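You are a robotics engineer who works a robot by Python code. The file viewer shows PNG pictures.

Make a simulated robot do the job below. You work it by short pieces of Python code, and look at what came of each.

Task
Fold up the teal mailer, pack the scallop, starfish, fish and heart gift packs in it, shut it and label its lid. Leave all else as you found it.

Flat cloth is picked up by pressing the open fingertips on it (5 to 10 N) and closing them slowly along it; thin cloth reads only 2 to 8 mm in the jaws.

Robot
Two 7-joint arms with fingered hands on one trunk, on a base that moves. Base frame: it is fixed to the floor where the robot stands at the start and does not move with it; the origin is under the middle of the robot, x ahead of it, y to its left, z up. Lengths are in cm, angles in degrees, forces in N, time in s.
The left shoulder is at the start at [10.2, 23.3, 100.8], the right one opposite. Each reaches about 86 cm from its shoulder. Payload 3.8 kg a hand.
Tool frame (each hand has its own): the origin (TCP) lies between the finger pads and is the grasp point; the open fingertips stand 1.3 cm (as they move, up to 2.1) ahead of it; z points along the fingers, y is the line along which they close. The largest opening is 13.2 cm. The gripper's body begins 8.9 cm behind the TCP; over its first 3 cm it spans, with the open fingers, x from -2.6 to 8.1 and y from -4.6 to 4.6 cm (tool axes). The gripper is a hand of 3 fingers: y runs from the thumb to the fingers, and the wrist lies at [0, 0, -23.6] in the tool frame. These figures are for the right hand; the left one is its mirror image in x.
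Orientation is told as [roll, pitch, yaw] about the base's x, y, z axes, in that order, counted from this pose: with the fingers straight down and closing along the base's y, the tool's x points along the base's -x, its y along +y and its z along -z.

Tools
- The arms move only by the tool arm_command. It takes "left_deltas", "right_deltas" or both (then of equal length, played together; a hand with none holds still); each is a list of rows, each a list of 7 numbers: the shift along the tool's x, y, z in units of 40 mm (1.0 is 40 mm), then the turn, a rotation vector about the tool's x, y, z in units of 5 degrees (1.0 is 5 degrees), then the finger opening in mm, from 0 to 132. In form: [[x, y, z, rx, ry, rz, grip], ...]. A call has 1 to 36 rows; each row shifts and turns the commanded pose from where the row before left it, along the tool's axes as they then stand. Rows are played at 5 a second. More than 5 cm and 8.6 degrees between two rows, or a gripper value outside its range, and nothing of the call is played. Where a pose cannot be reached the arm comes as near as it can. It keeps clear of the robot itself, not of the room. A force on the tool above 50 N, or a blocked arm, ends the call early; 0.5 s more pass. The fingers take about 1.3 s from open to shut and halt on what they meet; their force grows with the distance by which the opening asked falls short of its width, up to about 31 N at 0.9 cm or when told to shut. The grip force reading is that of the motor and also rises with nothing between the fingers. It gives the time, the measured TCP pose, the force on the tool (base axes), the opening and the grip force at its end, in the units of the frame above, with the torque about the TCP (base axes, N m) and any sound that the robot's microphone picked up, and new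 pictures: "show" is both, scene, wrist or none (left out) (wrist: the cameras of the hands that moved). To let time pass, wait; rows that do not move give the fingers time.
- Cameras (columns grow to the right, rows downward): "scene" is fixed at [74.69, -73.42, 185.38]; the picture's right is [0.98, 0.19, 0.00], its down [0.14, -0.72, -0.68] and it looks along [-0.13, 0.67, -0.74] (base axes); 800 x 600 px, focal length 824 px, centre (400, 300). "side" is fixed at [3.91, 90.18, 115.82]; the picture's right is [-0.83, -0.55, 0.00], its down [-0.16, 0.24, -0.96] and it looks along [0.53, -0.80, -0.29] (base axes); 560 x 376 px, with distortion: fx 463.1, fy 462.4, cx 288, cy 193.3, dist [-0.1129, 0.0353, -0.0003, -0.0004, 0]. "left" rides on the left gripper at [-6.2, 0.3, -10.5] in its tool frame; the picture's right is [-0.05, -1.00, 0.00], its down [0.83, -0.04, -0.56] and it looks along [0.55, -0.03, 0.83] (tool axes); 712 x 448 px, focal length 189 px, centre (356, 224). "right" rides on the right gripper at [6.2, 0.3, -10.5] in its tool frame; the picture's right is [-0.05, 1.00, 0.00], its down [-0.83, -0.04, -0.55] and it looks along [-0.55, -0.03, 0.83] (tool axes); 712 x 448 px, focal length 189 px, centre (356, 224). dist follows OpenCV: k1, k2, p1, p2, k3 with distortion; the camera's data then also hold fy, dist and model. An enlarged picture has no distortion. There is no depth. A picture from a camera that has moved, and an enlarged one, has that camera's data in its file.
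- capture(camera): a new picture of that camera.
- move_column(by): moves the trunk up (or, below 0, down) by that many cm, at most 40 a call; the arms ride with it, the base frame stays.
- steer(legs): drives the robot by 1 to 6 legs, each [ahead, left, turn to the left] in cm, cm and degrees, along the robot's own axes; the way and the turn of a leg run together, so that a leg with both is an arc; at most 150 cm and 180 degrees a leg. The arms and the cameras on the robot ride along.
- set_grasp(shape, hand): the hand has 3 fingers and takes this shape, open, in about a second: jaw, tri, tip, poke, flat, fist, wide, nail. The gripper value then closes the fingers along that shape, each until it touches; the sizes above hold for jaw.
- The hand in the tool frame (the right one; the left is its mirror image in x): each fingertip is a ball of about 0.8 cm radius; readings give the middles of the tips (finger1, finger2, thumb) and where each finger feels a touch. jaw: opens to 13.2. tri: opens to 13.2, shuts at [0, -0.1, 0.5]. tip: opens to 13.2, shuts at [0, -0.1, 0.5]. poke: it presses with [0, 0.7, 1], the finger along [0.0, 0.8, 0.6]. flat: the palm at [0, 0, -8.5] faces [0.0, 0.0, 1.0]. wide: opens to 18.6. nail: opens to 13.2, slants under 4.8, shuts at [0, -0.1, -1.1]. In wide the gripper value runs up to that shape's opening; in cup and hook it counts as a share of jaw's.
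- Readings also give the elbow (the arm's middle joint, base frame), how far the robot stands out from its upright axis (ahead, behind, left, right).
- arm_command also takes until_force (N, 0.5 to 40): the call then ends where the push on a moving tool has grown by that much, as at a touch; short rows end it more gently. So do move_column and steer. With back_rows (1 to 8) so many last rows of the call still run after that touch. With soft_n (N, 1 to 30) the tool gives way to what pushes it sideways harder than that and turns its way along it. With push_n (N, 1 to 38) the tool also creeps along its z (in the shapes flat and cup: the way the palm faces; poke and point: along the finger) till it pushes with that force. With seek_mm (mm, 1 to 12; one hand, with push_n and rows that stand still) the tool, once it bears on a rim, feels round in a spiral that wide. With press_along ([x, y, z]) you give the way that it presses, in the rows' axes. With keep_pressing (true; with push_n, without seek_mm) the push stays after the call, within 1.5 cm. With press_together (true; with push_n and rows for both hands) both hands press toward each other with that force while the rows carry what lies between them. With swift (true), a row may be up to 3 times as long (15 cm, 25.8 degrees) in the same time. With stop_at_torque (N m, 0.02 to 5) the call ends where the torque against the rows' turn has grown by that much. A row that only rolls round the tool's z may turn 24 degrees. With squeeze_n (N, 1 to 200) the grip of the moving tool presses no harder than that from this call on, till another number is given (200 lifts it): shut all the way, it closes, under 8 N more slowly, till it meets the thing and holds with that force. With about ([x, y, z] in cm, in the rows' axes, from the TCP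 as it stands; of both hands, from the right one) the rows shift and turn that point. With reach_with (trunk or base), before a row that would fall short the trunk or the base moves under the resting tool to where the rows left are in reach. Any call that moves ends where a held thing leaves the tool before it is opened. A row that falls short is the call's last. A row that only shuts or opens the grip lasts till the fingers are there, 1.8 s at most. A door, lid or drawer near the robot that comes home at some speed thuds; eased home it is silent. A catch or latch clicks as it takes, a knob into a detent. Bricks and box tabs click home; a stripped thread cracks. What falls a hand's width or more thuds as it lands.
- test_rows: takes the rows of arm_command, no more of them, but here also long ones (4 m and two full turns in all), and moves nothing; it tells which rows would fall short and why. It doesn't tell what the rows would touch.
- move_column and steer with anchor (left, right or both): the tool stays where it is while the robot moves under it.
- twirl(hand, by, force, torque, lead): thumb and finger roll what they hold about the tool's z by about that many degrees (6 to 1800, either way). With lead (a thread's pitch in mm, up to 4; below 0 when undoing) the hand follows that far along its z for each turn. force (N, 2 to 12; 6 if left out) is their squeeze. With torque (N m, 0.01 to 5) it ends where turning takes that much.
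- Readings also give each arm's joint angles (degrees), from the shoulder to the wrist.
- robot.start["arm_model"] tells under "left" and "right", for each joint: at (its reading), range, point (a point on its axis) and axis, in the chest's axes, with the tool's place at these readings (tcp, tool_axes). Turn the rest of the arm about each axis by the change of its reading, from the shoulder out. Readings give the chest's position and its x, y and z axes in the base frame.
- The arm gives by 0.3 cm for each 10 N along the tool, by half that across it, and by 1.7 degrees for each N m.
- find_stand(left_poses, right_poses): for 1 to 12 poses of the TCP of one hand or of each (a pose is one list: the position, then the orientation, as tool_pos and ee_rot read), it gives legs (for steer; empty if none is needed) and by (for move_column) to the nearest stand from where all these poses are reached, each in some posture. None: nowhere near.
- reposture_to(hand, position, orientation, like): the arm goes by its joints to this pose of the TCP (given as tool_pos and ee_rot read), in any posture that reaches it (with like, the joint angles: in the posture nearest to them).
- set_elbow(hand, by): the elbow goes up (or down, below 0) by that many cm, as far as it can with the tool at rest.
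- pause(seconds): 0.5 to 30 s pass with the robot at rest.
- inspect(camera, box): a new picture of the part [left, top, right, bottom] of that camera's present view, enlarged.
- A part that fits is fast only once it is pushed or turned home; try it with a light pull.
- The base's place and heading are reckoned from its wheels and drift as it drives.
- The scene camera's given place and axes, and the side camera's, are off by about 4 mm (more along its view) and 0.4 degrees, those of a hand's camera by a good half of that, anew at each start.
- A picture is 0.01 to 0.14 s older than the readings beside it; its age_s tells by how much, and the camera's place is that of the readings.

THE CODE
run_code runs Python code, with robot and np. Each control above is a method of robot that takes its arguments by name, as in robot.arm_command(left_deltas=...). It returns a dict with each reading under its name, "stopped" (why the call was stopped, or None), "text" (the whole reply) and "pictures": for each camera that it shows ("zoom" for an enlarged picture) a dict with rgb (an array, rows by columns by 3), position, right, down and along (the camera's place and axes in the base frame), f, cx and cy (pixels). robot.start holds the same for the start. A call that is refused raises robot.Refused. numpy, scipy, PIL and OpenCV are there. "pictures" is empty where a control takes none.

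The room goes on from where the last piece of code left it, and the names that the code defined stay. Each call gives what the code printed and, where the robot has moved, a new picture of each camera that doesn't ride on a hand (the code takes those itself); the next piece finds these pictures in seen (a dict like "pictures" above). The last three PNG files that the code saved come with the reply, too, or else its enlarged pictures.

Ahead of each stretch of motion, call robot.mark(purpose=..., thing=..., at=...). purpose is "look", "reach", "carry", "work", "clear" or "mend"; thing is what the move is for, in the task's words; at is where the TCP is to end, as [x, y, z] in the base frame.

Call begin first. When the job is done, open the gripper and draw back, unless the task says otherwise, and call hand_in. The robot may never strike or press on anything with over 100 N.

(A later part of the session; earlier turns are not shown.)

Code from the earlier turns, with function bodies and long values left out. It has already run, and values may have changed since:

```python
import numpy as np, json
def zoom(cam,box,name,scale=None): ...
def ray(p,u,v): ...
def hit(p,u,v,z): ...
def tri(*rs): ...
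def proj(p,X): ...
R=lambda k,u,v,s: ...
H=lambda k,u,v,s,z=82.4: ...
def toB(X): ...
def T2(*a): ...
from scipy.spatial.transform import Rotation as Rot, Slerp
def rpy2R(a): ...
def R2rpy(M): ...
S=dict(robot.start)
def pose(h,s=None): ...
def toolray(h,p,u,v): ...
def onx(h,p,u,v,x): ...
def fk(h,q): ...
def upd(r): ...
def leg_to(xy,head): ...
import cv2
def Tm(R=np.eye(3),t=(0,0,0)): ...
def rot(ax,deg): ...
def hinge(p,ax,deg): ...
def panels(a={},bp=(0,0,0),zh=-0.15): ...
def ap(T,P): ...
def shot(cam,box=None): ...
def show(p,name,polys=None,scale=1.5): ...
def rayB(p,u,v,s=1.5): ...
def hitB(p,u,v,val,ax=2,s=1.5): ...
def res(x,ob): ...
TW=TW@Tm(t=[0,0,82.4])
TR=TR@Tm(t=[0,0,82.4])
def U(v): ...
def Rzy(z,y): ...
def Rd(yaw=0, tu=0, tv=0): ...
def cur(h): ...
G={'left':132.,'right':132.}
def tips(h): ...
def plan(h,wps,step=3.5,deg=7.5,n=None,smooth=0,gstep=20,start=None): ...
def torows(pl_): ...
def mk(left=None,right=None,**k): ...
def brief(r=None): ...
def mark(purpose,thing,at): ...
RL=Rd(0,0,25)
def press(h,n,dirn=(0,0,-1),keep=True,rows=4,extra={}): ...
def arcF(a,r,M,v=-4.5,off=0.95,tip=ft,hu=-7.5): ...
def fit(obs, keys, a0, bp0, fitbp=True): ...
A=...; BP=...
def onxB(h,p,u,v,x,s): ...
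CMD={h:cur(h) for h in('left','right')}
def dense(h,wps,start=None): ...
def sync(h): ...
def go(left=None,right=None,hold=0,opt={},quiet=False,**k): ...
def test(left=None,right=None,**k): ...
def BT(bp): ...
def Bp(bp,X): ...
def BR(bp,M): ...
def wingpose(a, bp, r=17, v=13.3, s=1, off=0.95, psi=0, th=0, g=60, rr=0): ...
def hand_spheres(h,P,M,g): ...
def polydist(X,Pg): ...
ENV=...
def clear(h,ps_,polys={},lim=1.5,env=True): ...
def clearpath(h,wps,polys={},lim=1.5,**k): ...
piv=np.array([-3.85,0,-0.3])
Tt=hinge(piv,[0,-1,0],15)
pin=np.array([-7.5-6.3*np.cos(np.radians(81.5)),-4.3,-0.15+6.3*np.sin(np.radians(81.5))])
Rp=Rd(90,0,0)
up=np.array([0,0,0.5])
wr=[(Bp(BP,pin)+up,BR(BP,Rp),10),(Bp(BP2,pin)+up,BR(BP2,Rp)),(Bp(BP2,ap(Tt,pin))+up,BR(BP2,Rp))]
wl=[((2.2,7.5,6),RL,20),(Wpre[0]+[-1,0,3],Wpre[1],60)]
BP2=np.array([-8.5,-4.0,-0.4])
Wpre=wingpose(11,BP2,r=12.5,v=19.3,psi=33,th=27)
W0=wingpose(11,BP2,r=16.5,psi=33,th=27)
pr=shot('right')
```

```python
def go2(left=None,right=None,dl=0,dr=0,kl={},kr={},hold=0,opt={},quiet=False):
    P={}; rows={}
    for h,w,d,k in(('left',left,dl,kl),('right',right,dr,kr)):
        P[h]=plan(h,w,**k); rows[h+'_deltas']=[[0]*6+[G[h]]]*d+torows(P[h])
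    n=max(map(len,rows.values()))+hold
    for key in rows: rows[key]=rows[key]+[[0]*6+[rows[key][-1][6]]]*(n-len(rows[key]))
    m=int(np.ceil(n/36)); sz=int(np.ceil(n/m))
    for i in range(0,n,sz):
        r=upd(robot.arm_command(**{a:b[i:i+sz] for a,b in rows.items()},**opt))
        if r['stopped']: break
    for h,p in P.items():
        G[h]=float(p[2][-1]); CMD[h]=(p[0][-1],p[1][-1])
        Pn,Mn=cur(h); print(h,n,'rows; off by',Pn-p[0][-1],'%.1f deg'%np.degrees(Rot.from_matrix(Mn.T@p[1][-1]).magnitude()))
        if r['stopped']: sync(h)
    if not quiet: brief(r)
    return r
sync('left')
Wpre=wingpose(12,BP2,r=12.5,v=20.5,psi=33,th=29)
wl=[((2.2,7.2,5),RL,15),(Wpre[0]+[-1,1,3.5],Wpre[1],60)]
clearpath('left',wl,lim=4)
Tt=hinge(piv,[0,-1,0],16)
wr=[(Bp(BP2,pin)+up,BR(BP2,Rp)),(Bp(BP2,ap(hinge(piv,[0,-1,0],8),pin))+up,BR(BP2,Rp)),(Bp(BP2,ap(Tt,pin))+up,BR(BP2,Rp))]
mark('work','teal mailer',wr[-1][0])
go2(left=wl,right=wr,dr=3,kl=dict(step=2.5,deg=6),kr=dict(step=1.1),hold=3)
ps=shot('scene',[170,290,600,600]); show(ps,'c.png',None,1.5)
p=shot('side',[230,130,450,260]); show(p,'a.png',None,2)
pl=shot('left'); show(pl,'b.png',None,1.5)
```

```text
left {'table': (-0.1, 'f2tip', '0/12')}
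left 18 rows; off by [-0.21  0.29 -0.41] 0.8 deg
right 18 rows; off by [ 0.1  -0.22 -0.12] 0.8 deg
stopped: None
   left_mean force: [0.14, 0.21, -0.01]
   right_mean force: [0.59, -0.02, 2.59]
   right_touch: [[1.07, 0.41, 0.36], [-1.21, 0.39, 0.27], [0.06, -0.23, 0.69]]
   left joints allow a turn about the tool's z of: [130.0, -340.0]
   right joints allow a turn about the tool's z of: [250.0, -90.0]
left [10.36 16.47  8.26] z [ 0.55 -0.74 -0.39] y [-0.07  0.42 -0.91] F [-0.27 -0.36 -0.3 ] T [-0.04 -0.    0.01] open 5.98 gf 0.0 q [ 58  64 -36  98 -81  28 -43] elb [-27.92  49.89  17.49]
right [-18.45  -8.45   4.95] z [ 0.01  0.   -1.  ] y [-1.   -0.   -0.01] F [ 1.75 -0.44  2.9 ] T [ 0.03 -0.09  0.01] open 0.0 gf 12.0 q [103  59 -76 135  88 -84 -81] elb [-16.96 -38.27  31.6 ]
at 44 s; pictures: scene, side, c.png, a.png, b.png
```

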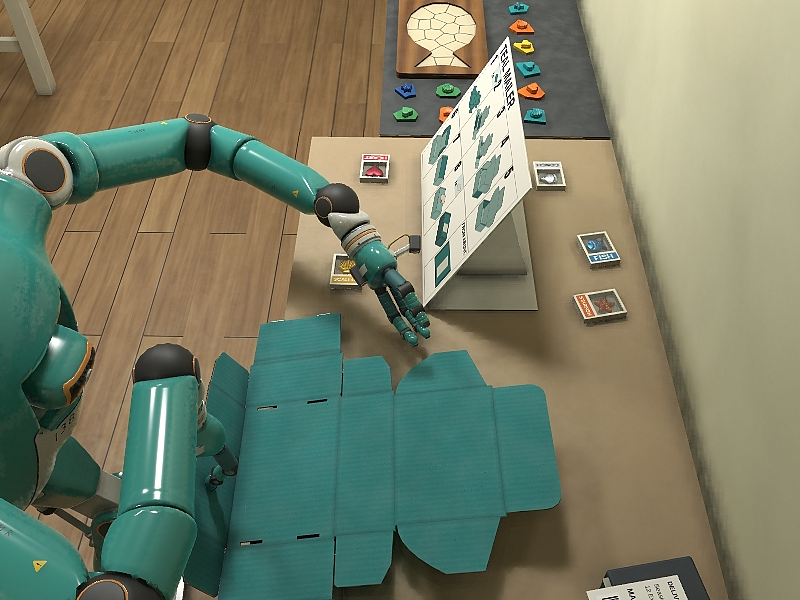

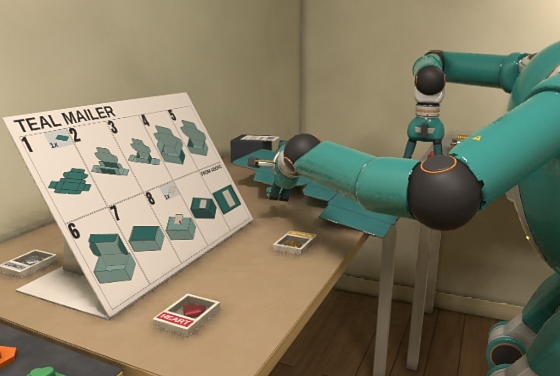

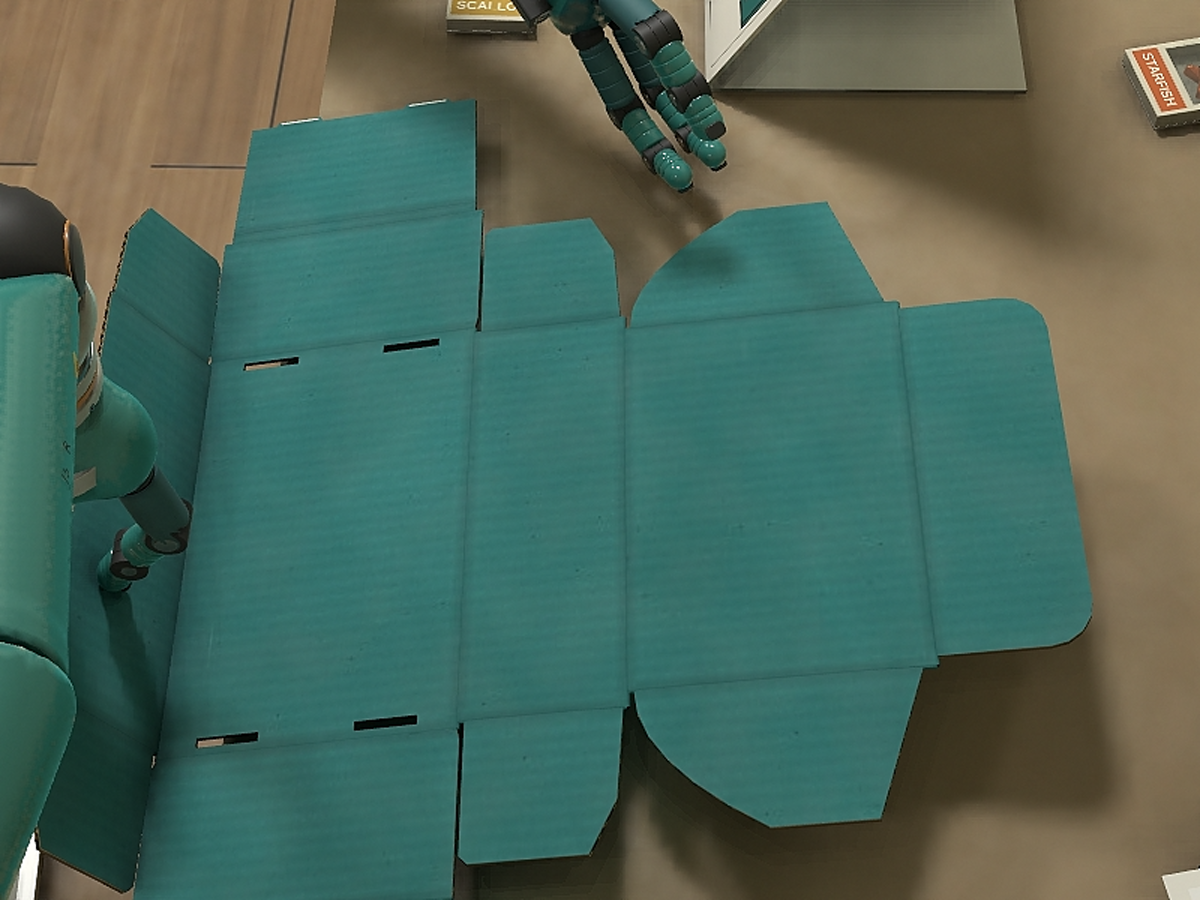

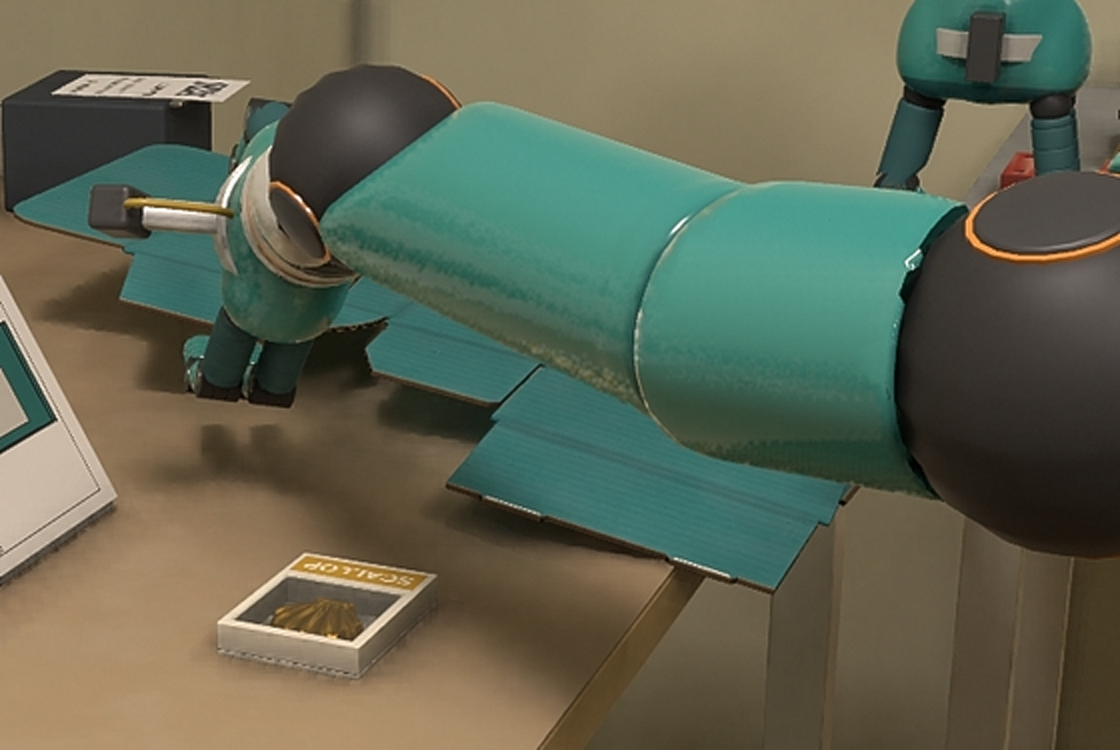

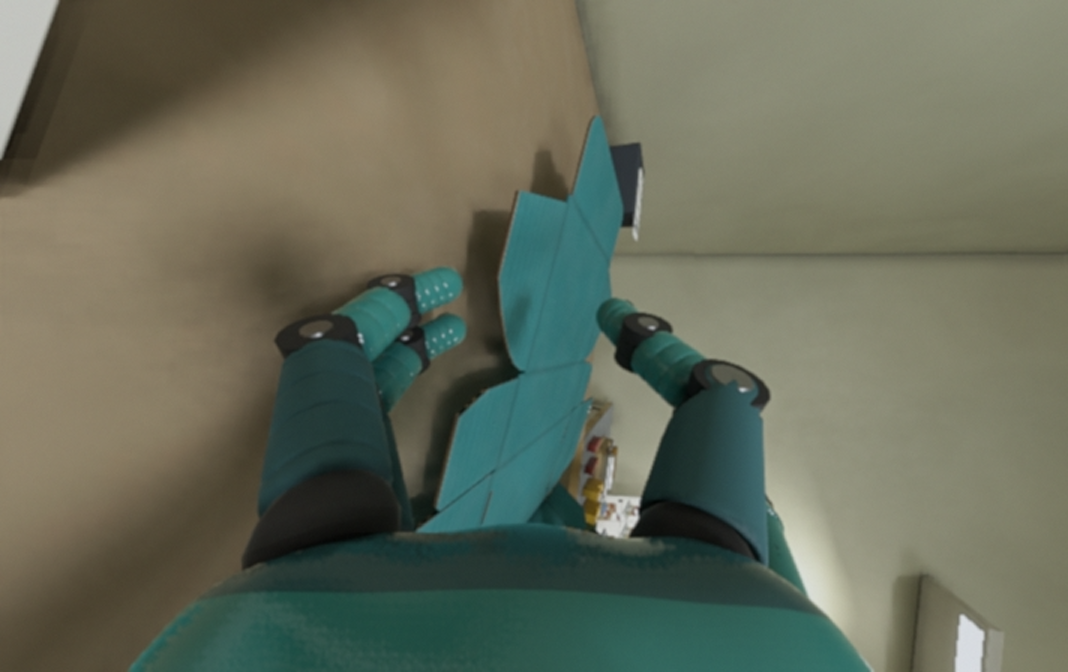

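```python
def T3(*a):
    x,e=tri(*[rayB(q[0],q[1],q[2],q[3]) for q in a]); return x,e
print('wing far',T3((pl,518,191,1.5),(ps,827,202,1.5),(p,120,298,2)))
print('wing mid',T3((pl,501,275,1.5),(ps,738,211,1.5)))
print('ear corner',T3((pl,458,416,1.5),(ps,591,218,1.5),(p,370,371,2)))
print('Il rear',T3((ps,476,99,1.5),(p,447,484,2)),'Il front',T3((ps,254,131,1.5),(p,776,589,2)))
print(tips('left'))
```

```text
wing far (array([17.67, 13.96,  5.15]), [0.04, 0.26, 0.3])
wing mid (array([13.05, 13.87,  4.68]), [0.01, 0.01])
ear corner (array([ 4.84, 14.39,  3.2 ]), [0.13, 0.17, 0.25])
Il rear (array([-2.23, 24.43,  1.95]), [0.26, 0.26]) Il front (array([-15.6 ,  24.24,  -0.62]), [0.26, 0.26])
[[11.35 18.33  4.85]
 [ 9.44 17.05  4.39]
 [10.82 14.57 11.63]]
at 44 s; pictures: none, as the robot has not moved
```

```python
sync('left')
BP2=np.array([-8.65,-3.9,-0.4])
def tilted(a,bp,t):
    Hm=BT(bp)@hinge(piv,[0,-1,0],t); return {n:ap(Hm,P) for n,P in panels(a,(0,0,0)).items()}
PT=tilted(dict(F=78,B=-3.5,L=-1.8),BP2,11); print(PT['Dl'][4:6],PT['eBl'][3],PT['Il'][[1,10]])
Wa=wingpose(15,BP2,r=13.5,v=19.6,psi=33,th=20); W0=wingpose(14,BP2,r=16.5,psi=33,th=18)
wl=[Wa,W0]; clearpath('left',wl,PT,lim=4)
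print(clear('left',W0,PT,lim=3))
RH=Rd(90,0,0)
hold1=(Bp(BP2,[1.3,0,1.35]),BR(BP2,RH),60)
wr=[(CMD['right'][0]+[0.6,0,0.6],RH,40),(CMD['right'][0]+[1.5,0,5],RH,60),(hold1[0]+[-2,0,8],RH,60),hold1]
test(right=wr)
def psith(a): return dict(psi=np.interp(a,[14,45,90,140],[33,20,-10,-20]),th=np.interp(a,[14,45,90,140],[18,8,0,-5]))
path=lambda As,**k:[wingpose(a,BP2,r=16.5,**psith(a),**k) for a in As]
test(left=wl+path([25,40,55,70,85,100,115,130,138]))
for a in(25,40,55,70,85,100,115,130,138):
    w=path([a])[0]; print(a,w[0],'wrist',w[0]-23.6*w[1][:,2],clear('left',w,panels(dict(F=81,B=a),BP2),lim=1.0))
```

```text
[[13.12 13.65  3.86]
 [17.98 13.61  4.34]] [ 4.94 14.31  2.98] [[-15.32  24.5   -0.58]
 [ -1.84  24.4    2.04]]
left {'table': (0.7, 'f2p', '3/7'), 'Dl': (0.0, 'f1tip', '7/7'), 'card': (2.9, 'cam', '4/7'), 'L': (1.6, 'f2tip', '7/7'), 'eBl': (3.3, 'f2p', '7/7')}
{'table': (1.0, 'f2p'), 'L': (1.6, 'f2tip'), 'Dl': (0.0, 'f1tip')}
6 rows: ['every row is in reach']
14 rows: ['left hand would fall short: row 14 (row 14: joint 7 at its end (1 is at the shoulder); short by 2.1 cm and 7.0 degrees; another posture of the arm reaches the last pose; with reach_with the robot looks for a place from which the rows are in reach)']
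25 [12.89  8.84  9.5 ] wrist [ 0.69 29.03 10.25] {'Dl': (0.1, 'f1tip')}
40 [ 9.77  9.14 12.7 ] wrist [ 0.68 30.76 10.09] {'Dl': (0.1, 'f1tip')}
55 [ 6.04  9.38 15.  ] wrist [ 1.   32.25 12.04] {'Dl': (0.2, 'f2tip')}
70 [ 1.88  9.59 16.32] wrist [ 0.2  33.12 15.54] {'Dl': (0.2, 'f2tip')}
85 [-2.46  9.8  16.59] wrist [-2.42 33.23 19.35] {'Dl': (0.2, 'f1tip')}
100 [-6.74  9.94 15.72] wrist [-7.02 33.02 20.62] {'Dl': (0.2, 'f2tip')}
115 [-10.66  10.06  13.77] wrist [-12.15  32.84  19.73] {'Dl': (0.2, 'f2tip')}
130 [-13.96  10.16  10.87] wrist [-17.22  32.58  17.5 ] {'eFl': (-0.0, 'thd'), 'Dl': (0.2, 'f2tip')}
138 [-15.39  10.22   9.  ] wrist [-19.77  32.4   15.74] {'eFl': (0.1, 'thtip'), 'Dl': (0.2, 'f1tip')}
at 44 s; pictures: scene, side
```

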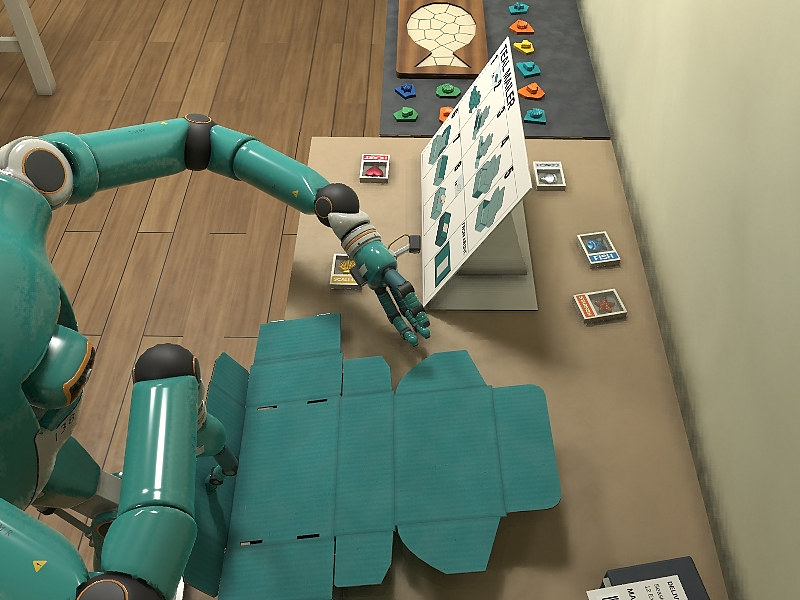

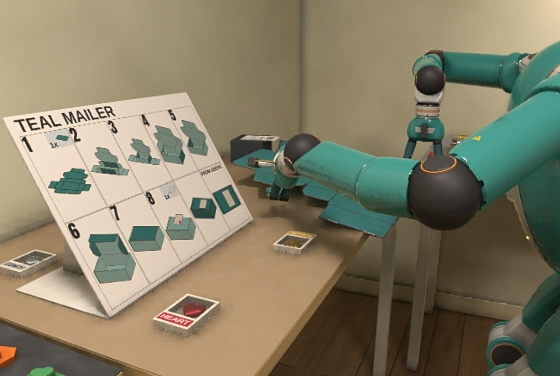

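```python
mark('reach','teal mailer back wall',W0[0])
go(left=[Wa,W0,path([17])[0]],step=1.6,hold=1)
hold1=(Bp(BP2,[1.3,-1,2.6]),BR(BP2,RH),60)
c=CMD['right'][0]
wr=[(c+[0.6,0,0.55],RH,0),(c+[0.6,0,0.9],RH,30),(c+[1,0,4],RH,50),(c+[3,0.5,6.2],RH,60),(hold1[0]+[-1.5,0,8.2],RH,60),(hold1[0]+[0,0,5],RH,60),(hold1[0]+[0,0,0.8],*hold1[1:])]
mark('reach','teal mailer base',hold1[0]+[0,0,-1.2])
go(right=wr,step=2.5,gstep=15,hold=1,opt=dict(squeeze_n=200))
ps=shot('scene',[170,290,600,600]); show(ps,'c.png',tilted(dict(F=81,B=2,L=2),BP2,8),1.5)
pr=shot('right'); show(pr,'b.png',tilted(dict(F=81,B=2,L=2),BP2,8),1.5)
```

```text
left 8 rows; off by [ 0.09 -0.07 -0.09] 0.4 deg
stopped: None
   right_touch: [[1.03, 0.46, 0.16], [-1.16, 0.47, 0.18], [-0.02, -0.21, 0.55]]
   left joints allow a turn about the tool's z of: [100.0, -350.0]
left [14.3   8.63  7.39] z [ 0.57 -0.81 -0.13] y [ 0.13  0.25 -0.96] F [-0.26  0.25  0.7 ] T [-0.   -0.02 -0.03] open 5.98 gf 0.0 q [ 56  42 -28  84 -71  27 -74] elb [-25.63  41.59   9.41]
right [-18.47  -8.44   4.95] z [ 0.01  0.   -1.  ] y [-1.   -0.   -0.01] F [0.5  1.02 2.6 ] T [ 0.   -0.1   0.02] open 0.08 gf 12.2 q [103  59 -76 135  88 -84 -81] elb [-16.87 -38.15  31.55]
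right 12 rows; off by [-0.1  -0.18 -0.22] 0.7 deg
stopped: None
   left_touch: [[-1.11, 3.24, 0.46], -, -]
   right joints allow a turn about the tool's z of: [270.0, -70.0]
left [14.32  8.63  7.39] z [ 0.57 -0.81 -0.13] y [ 0.13  0.25 -0.96] F [-0.02 -0.1  -0.3 ] T [ 0.   -0.03 -0.03] open 5.99 gf 0.0 q [ 57  42 -28  84 -71  26 -73] elb [-25.72  41.92   8.72]
right [-7.45 -5.09  3.18] z [ 0.01  0.   -1.  ] y [-1.   -0.   -0.01] F [-0.05 -1.31  0.9 ] T [-0.02  0.04  0.  ] open 6.07 gf 0.0 q [105  50 -78 109  89 -84 -98] elb [-14.86 -33.91  29.95]
at 50 s; pictures: scene, side, c.png, b.png
```

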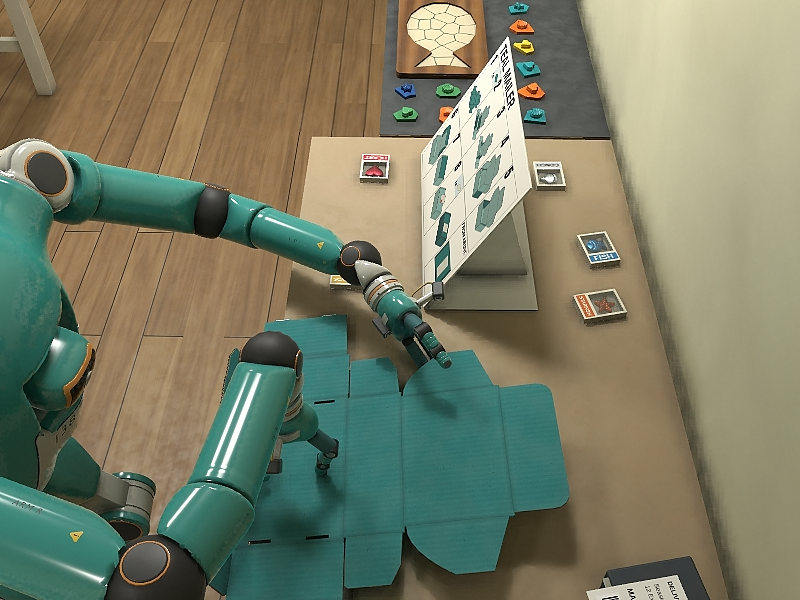

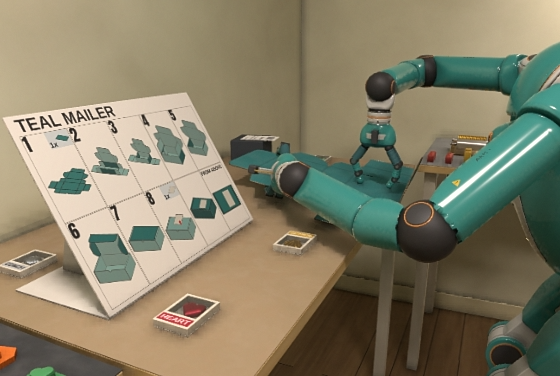

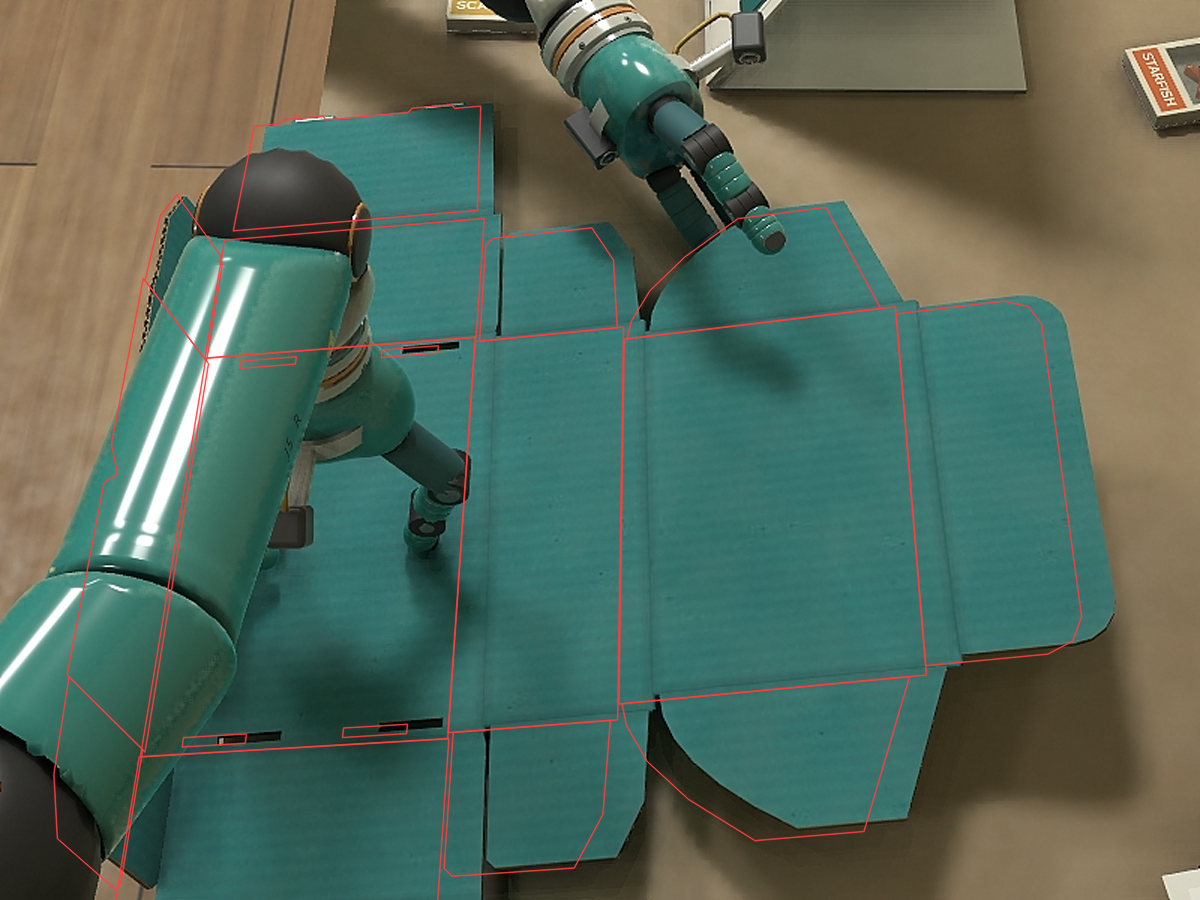

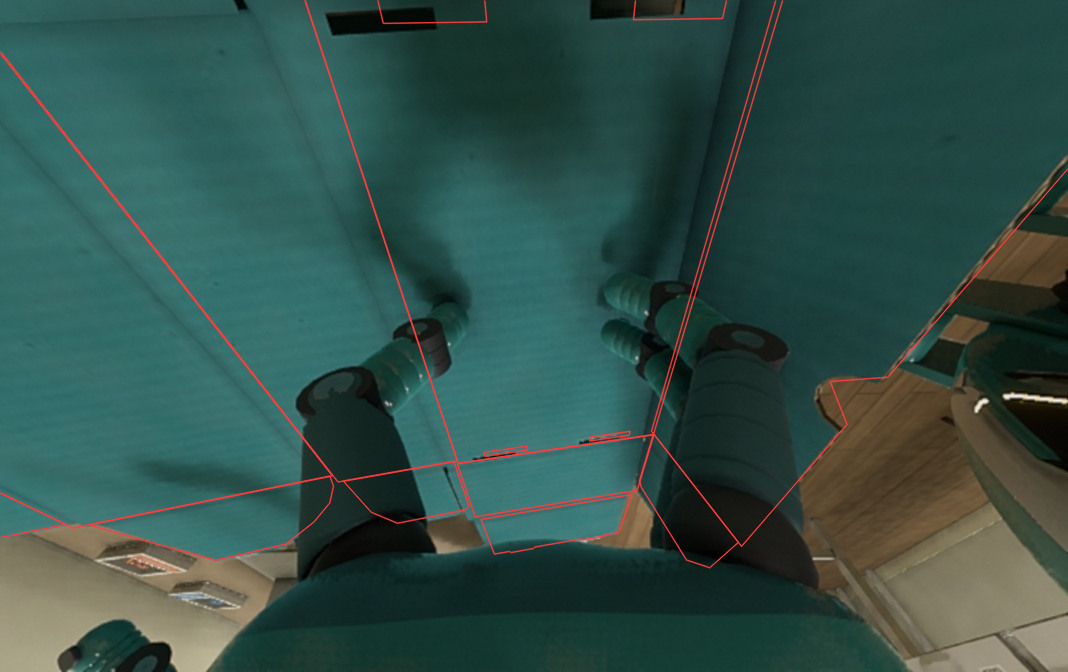

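```python
mark('work','teal mailer base',CMD['right'][0]+[0.5,0,-1.7])
go(right=[(CMD['right'][0]+[0.5,0,-1.4],RH,60)],step=0.7,quiet=True)
press('right',18); sync('right')
ps=shot('scene',[170,290,600,600]); show(ps,'c.png',None,1.5)
pr=shot('right'); show(pr,'b.png',panels(dict(F=81,B=18),(-7.5,-3.8,0.5)),1.5)
```

```text
stopped: None
   left_mean force: [0.1, 0.15, -1.36]
   left_touch: [[-1.12, 3.07, 0.32], [1.19, 3.23, 0.33], -]
   right_mean force: [-1.86, -1.7, 14.93]
   right_still pressing with: 18
   right_touch: [[1.3, 3.83, 1.44], [-1.03, 3.9, 1.4], [0.2, -4.47, 1.33]]
   right joints allow a turn about the tool's z of: [270.0, -70.0]
left [14.14  8.62  7.36] z [ 0.57 -0.81 -0.13] y [ 0.13  0.25 -0.96] F [ 1.28 -0.75 -2.  ] T [-0.01 -0.01 -0.02] open 6.01 gf 0.1 q [ 56  42 -28  84 -71  27 -73] elb [-25.21  41.75   8.84]
right [-6.96 -5.07  1.99] z [-0.    0.01 -1.  ] y [-1. -0.  0.] F [-2.09 -0.82 18.5 ] T [-0.07  0.46  0.06] open 6.02 gf 0.0 q [ 104   50  -79  107   88  -82 -100] elb [-14.5  -33.42  29.49]
at 52 s; pictures: scene, side, c.png, b.png
```

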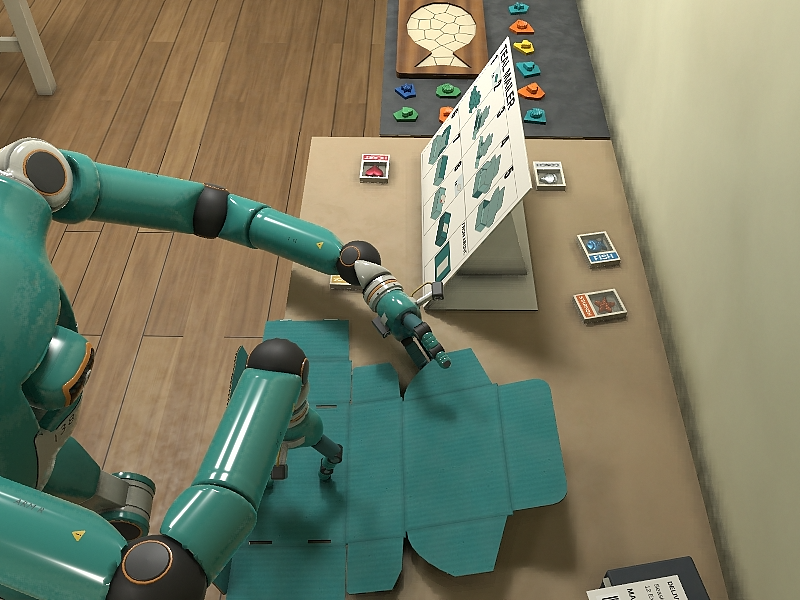

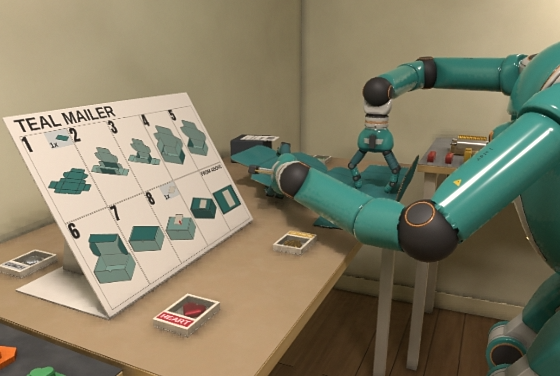

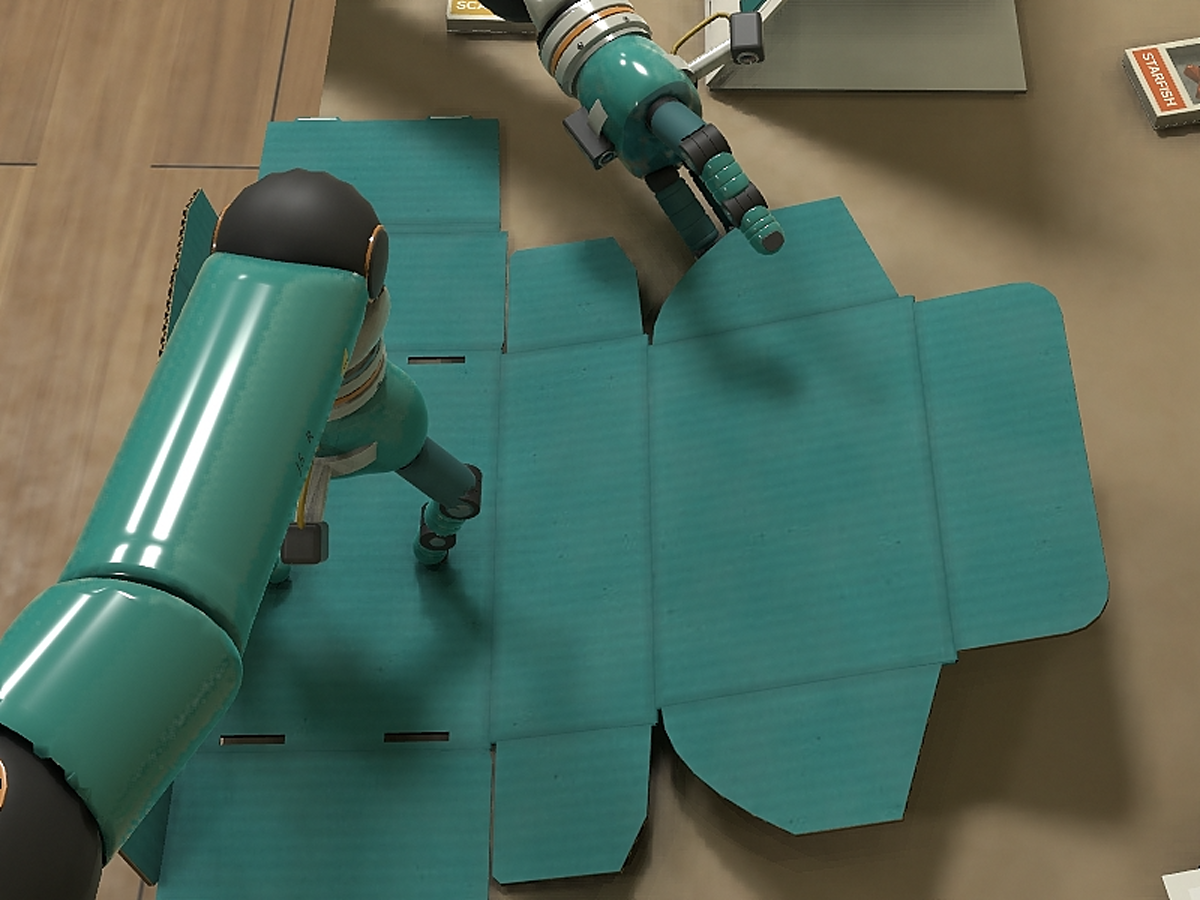

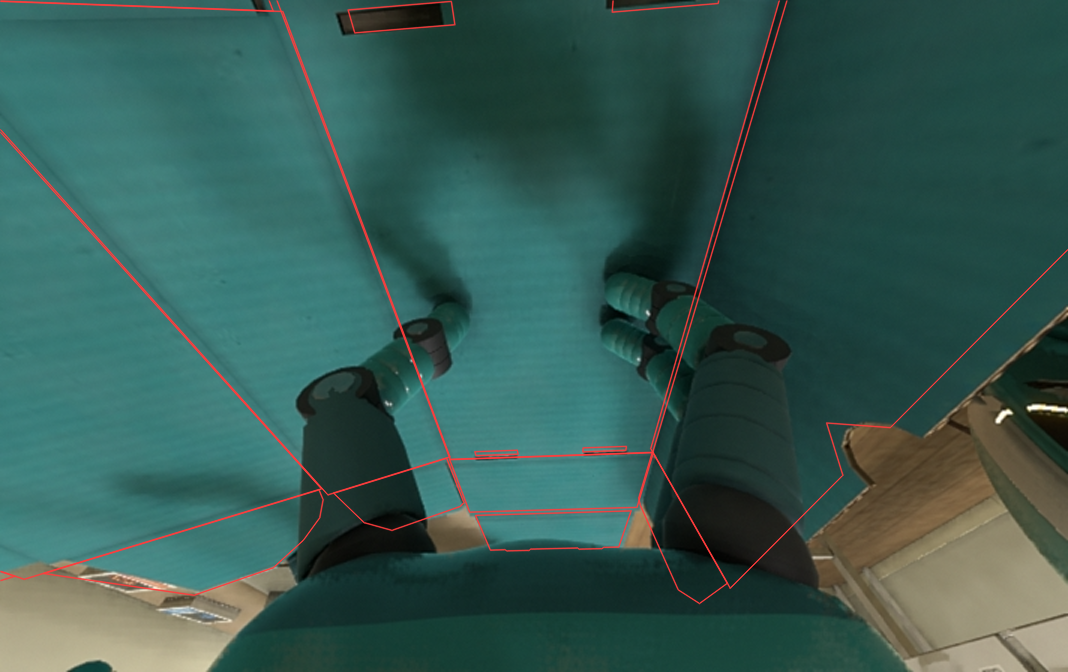

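```python
A,BP=fit([(ps,(269,122),1.5,'Il',1),(ps,(498,119),1.5,'Il',10),(ps,(508,232),1.5,'Ol',2),(ps,(220,735),1.5,'slotr-1',2),(ps,(448,732),1.5,'slotr1',2),(ps,(839,197),1.5,'Dl',5),(ps,(903,819),1.5,'Dr',5),(ps,(200,189),1.5,'eFl',3),(ps,(649,335),1.5,'B',2)],['F','B','L'],dict(F=80,B=17),BP2)
TRc=TR.copy(); TR=TR@Tm(t=[0,0,0.4])
for h in CMD: CMD[h]=(CMD[h][0]-[0,0,0.4],CMD[h][1])
def shot(cam,box=None):
    p=robot.inspect(camera=cam,box=box)['pictures']['zoom'] if box else robot.capture(camera=cam)['pictures'][cam]
    p=dict(p); p['T']=(TRc if cam in('left','right') else TW).copy(); return p
def psith(a): return dict(psi=np.interp(a,[14,45,90,140],[33,15,-15,-25]),th=np.interp(a,[14,45,90,140],[18,8,0,-5]))
path=lambda As,r=16.0,**k:[wingpose(a,BP,r=r,**psith(a),**k) for a in As]
wl=path([24,32,40,48,56,64,72,78])
for a in(24,56,78):
    w=path([a])[0]; print(a,w[0],clear('left',w,panels(dict(F=81,B=a),BP),lim=2.0))
print(clear('right',(*cur('right'),60),panels(dict(F=81,B=82),BP),lim=2.0))
mark('work','teal mailer back wall',wl[-1][0])
go(left=wl,step=1.6,hold=3)
ps=shot('scene',[150,230,560,600]); show(ps,'c.png',panels(dict(F=79,B=75),BP),1.5)
```

```text
bp [-7.13 -3.78  0.96] {'F': 75.6, 'B': 11.5, 'L': 6.9} err 0.7
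24 [13.82  9.44  9.05] {'L': (1.6, 'f2tip'), 'Dl': (0.1, 'f2tip')}
56 [ 6.7   9.85 14.72] {'L': (1.9, 'f2tip'), 'Dl': (0.1, 'f1tip')}
78 [ 0.68 10.01 16.14] {'L': (1.9, 'f1tip'), 'Dl': (0.1, 'f2tip')}
{'table': (0.6, 'f1tip'), 'base': (0.1, 'f1tip'), 'F': (1.5, 'f1p'), 'B': (1.1, 'thp'), 'L': (1.9, 'thp')}
left 14 rows; off by [ 0.11 -0.2  -0.05] 0.2 deg
stopped: None
   left_mean force: [1.33, -0.1, -0.34]
   left_touch: [[-1.09, 3.14, 0.48], [1.18, 3.12, 0.62], -]
   right_mean force: [-0.06, -1.13, 17.5]
   right_still pressing with: 18
   right_touch: [[1.2, 3.86, 1.47], [-1.1, 3.92, 1.34], [0.23, -4.36, 1.41]]
   left joints allow a turn about the tool's z of: [40.0, -360.0]
left [ 0.79  9.81 16.09] z [ 0.03 -0.99 -0.13] y [ 0.98  0.06 -0.21] F [ 1.5  -0.69 -0.4 ] T [ 0.03  0.04 -0.04] open 5.98 gf 0.1 q [  54   42   -9   92  -61   70 -139] elb [-26.25  43.03   8.82]
right [-6.94 -5.06  1.61] z [-0.01  0.   -1.  ] y [-1.   -0.    0.01] F [-0.93 -1.15 17.4 ] T [-0.11  0.61  0.06] open 6.05 gf 0.0 q [ 104   50  -79  107   88  -83 -100] elb [-14.5  -33.42  29.09]
at 55 s; pictures: scene, side, c.png
```

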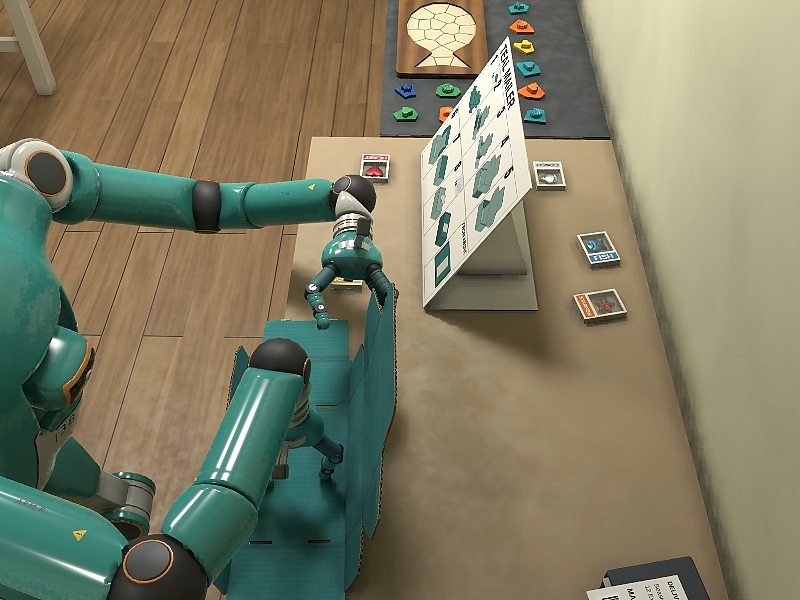

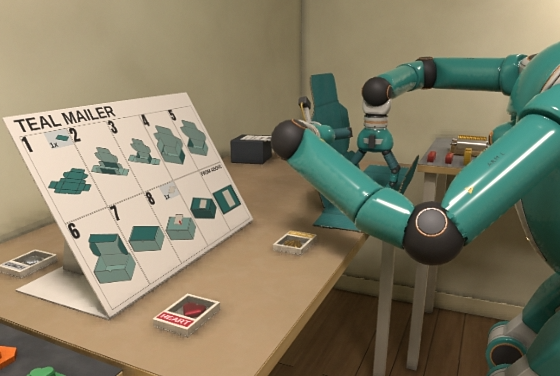

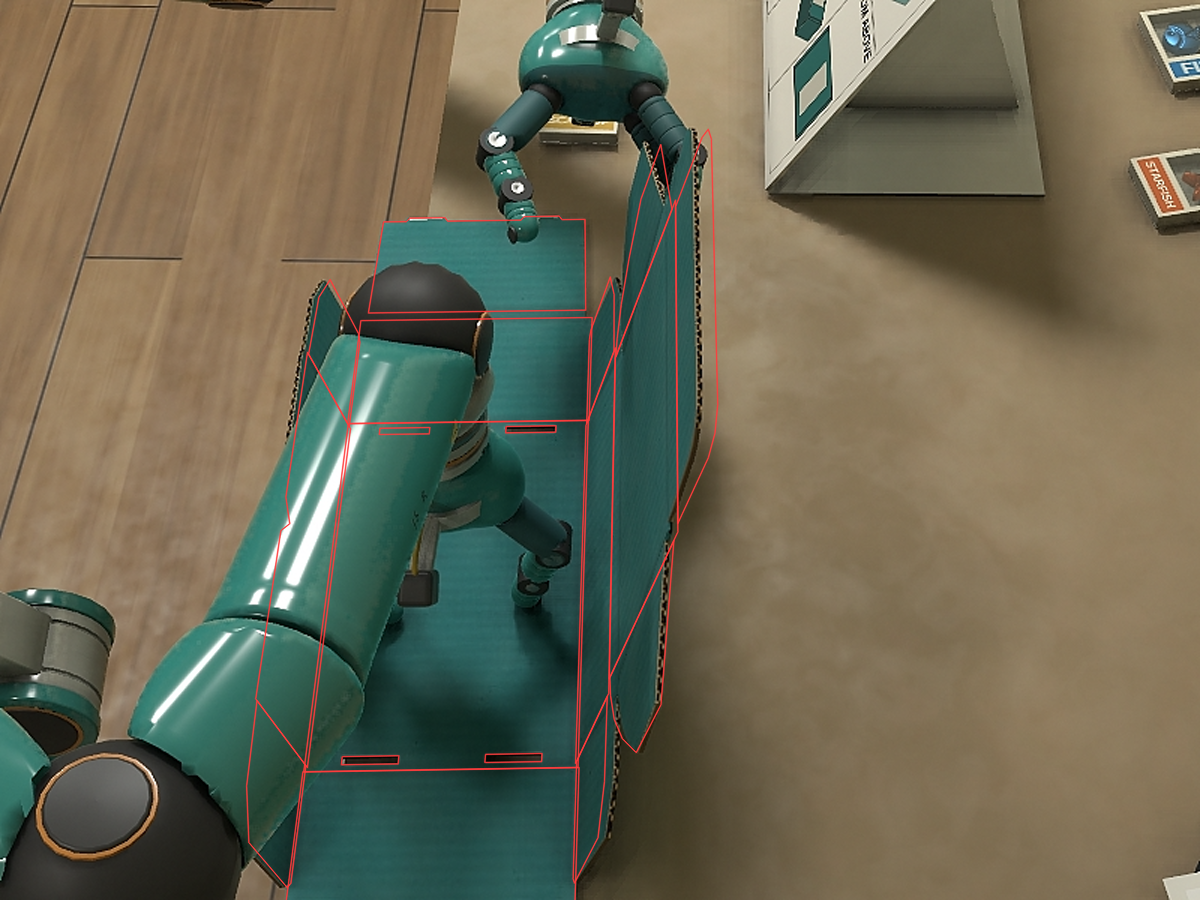

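```python
hold2=(Bp(BP,[0.5,-24,2.0]),BR(BP,RH),95)
print(clear('right',hold2,panels(dict(F=78,B=100),BP),lim=3),clear('right',hold2,panels(dict(F=78,B=125),BP),lim=3))
test(right=[(CMD['right'][0]+[0,0,2],RH,60),hold2])
mark('work','teal mailer back wall',path([30])[0][0])
go(left=path([66,54,42,30]),step=2.2,quiet=True)
mark('reach','teal mailer side panel',hold2[0])
sync('right'); c=cur('right')[0]
go(right=[(c+[0,-0.5,1.6],RH,60),(c+[0,-3,2.0],RH,66),(hold2[0]+[0,2,1.3],hold2[1],95),hold2],step=3,quiet=True)
press('right',20); sync('right')
ps=shot('scene',[150,230,560,600]); show(ps,'c.png',panels(dict(F=76,B=28,L=2),BP),1.5)
```

```text
{'table': (1.0, 'f1tip'), 'Or': (2.4, 'f2tip'), 'Ir': (0.6, 'f1tip'), 'Dr': (2.6, 'conn')} {'table': (1.0, 'f1tip'), 'Or': (2.4, 'f2tip'), 'Ir': (0.6, 'f1tip'), 'Dr': (2.8, 'conn')}
5 rows: ['every row is in reach']
stopped: None
   left_mean force: [0.09, -0.19, 0.26]
   right_mean force: [2.15, -1.37, 12.74]
   right_still pressing with: 20
   right_touch: [[0.93, 5.9, 1.26], [-1.36, 5.9, 1.27], [-0.35, -6.22, 1.25]]
   right joints allow a turn about the tool's z of: [300.0, -40.0]
left [12.74  9.58 10.2 ] z [ 0.47 -0.88  0.01] y [ 0.41  0.21 -0.89] F [-0.03 -0.71 -0.2 ] T [ 0.    0.02 -0.01] open 6.0 gf 0.0 q [  53   36  -16   80  -62   41 -100] elb [-26.37  39.8    6.59]
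right [ -6.12 -27.82   1.51] z [-0.   -0.01 -1.  ] y [-1.   -0.02  0.  ] F [ 3.17 -3.15 17.6 ] T [-0.02  0.9   0.13] open 9.4 gf 0.0 q [  92   83  -76  112   91  -77 -130] elb [-26.37 -48.41  31.9 ]
at 61 s; pictures: scene, side, c.png
```

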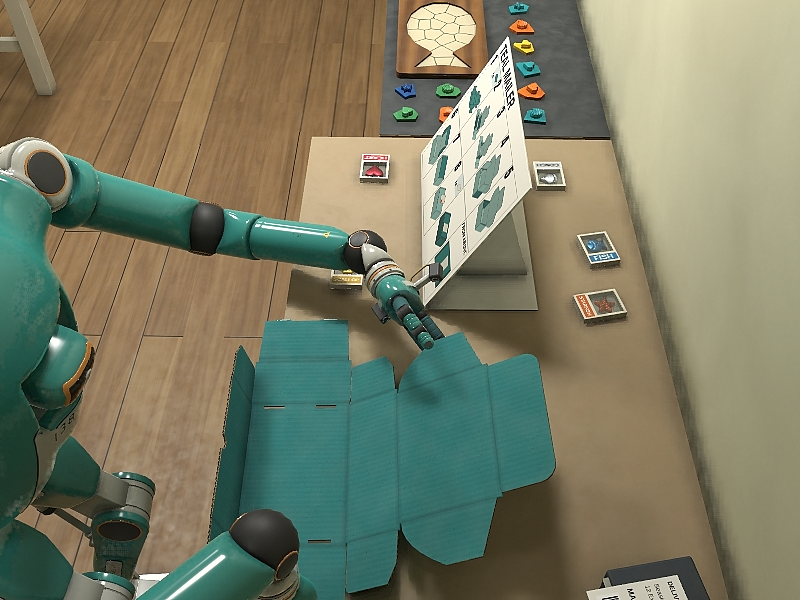

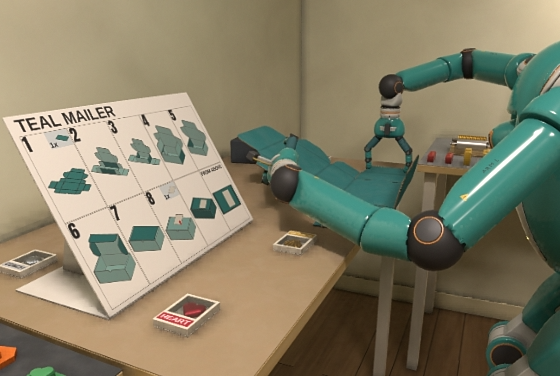

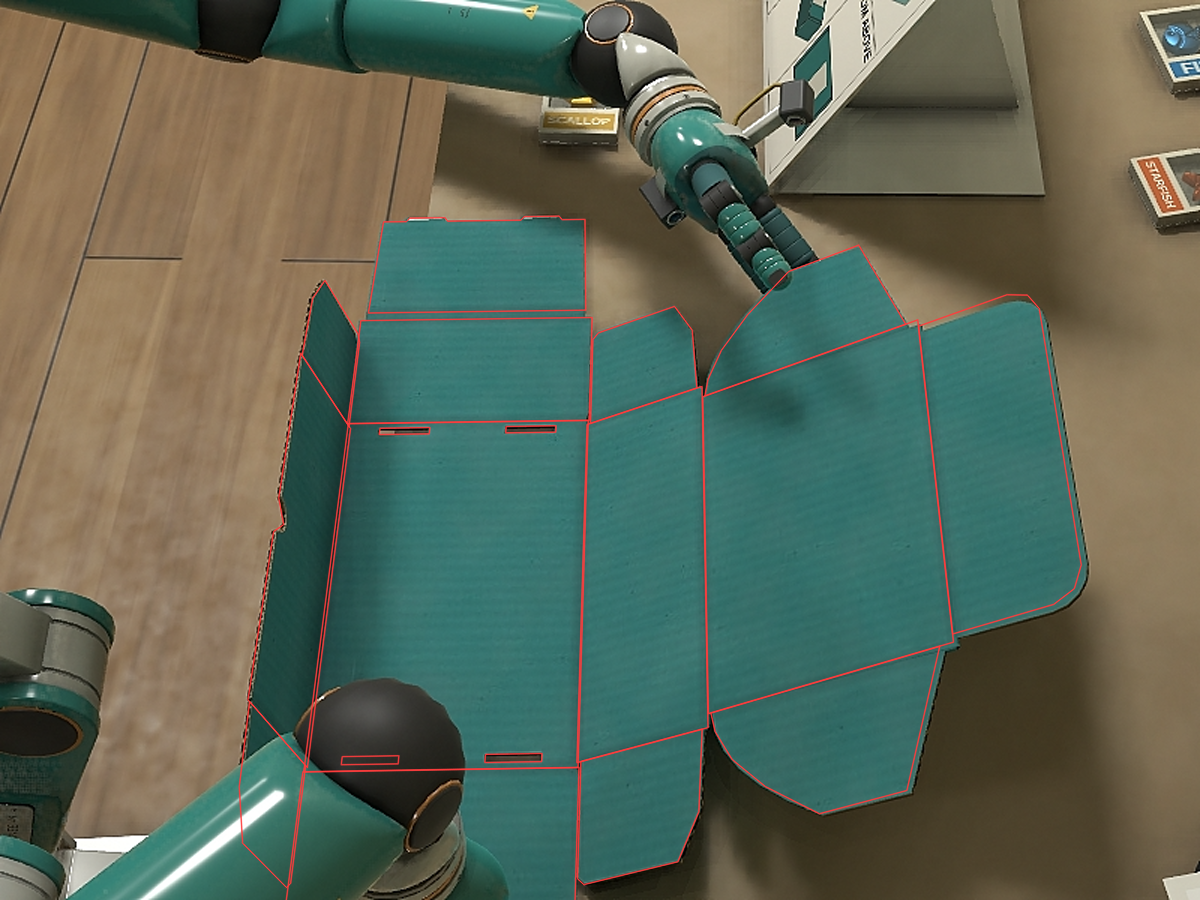

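```python
def wing2(a,lag,r,v,psi,th,g,off=0.95):
    P,M,_=wingpose(a-lag,BP,psi=psi,th=th,g=g)
    a_=np.radians(a); er=np.array([np.cos(a_),0,np.sin(a_)]); n=np.array([-np.sin(a_),0,np.cos(a_)])
    nB=BR(BP,n); o=off+1.2*abs(M[:,0]@nB)
    c=Bp(BP,np.array([7.5,0,-0.15])+r*er+[0,v,0]-o*n)
    return c-M@[0,g/20+0.8,0.5],M,g
K=[(42,0,16,13.3,17,9,60),(55,0,15,12.8,8,5,55),(70,3,13.5,11.5,0,2,50),(85,8,12,10.5,-6,0,45),(100,16,11,9.8,-10,0,40),(113,24,10.5,9.6,-12,0,36),(124,31,10.2,9.6,-14,0,34),(133,37,10,9.6,-15,0,34),(139,41,10,9.6,-15,0,34),(143,44,10,9.6,-15,0,34)]
wl=[wing2(*k) for k in K]
for k,w in zip(K,wl): print(k[0],w[0],'wrist',w[0]-23.6*w[1][:,2],clear('left',w,panels(dict(F=78,B=k[0]),BP),lim=1.2))
test(left=wl,step=3,deg=8)
```

```text
42 [10.14  9.71 12.72] wrist [ 2.23 31.88 10.9 ] {'Dl': (0.1, 'f1tip')}
55 [ 6.59  9.44 13.62] wrist [ 2.64 32.66 12.12] {'Dl': (0.1, 'f2tip')}
70 [ 2.69  8.27 13.48] wrist [ 1.54 31.84 13.81] {'L': (0.5, 'f2tip'), 'Dl': (0.1, 'f2tip')}
85 [-0.61  7.33 12.44] wrist [-0.45 30.8  14.85] {'L': (0.2, 'f2tip'), 'Dl': (0.2, 'f2tip')}
100 [-3.23  6.58 11.28] wrist [-3.19 29.82 15.36] {'B': (1.1, 'f2tip'), 'L': (0.1, 'f2tip'), 'Dl': (0.3, 'f2tip')}
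113 [-5.18  6.34 10.22] wrist [-5.48 29.42 15.13] {'B': (0.7, 'f2tip'), 'L': (0.2, 'f2tip'), 'Dl': (0.3, 'f2tip')}
124 [-6.72  6.31  9.16] wrist [-7.4  29.2  14.86] {'B': (0.6, 'f2tip'), 'L': (0.1, 'f2tip'), 'Dl': (0.3, 'f2tip')}
133 [-7.91  6.29  8.15] wrist [-8.93 29.07 14.23] {'B': (0.5, 'f2tip'), 'L': (0.2, 'f2tip'), 'eBl': (1.1, 'f2d'), 'Dl': (0.3, 'f2tip')}
139 [-8.71  6.28  7.48] wrist [-9.94 29.06 13.53] {'B': (0.5, 'f2tip'), 'L': (0.1, 'f2tip'), 'eBl': (1.1, 'f2d'), 'Dl': (0.1, 'thp')}
143 [-9.21  6.27  7.01] wrist [-10.55  29.05  13.04] {'B': (0.5, 'f2tip'), 'L': (0.2, 'f2tip'), 'eFl': (0.6, 'thp'), 'eBl': (1.1, 'f2d'), 'Dl': (-0.2, 'thp')}
11 rows: ['every row is in reach']
at 61 s; pictures: scene, side
```

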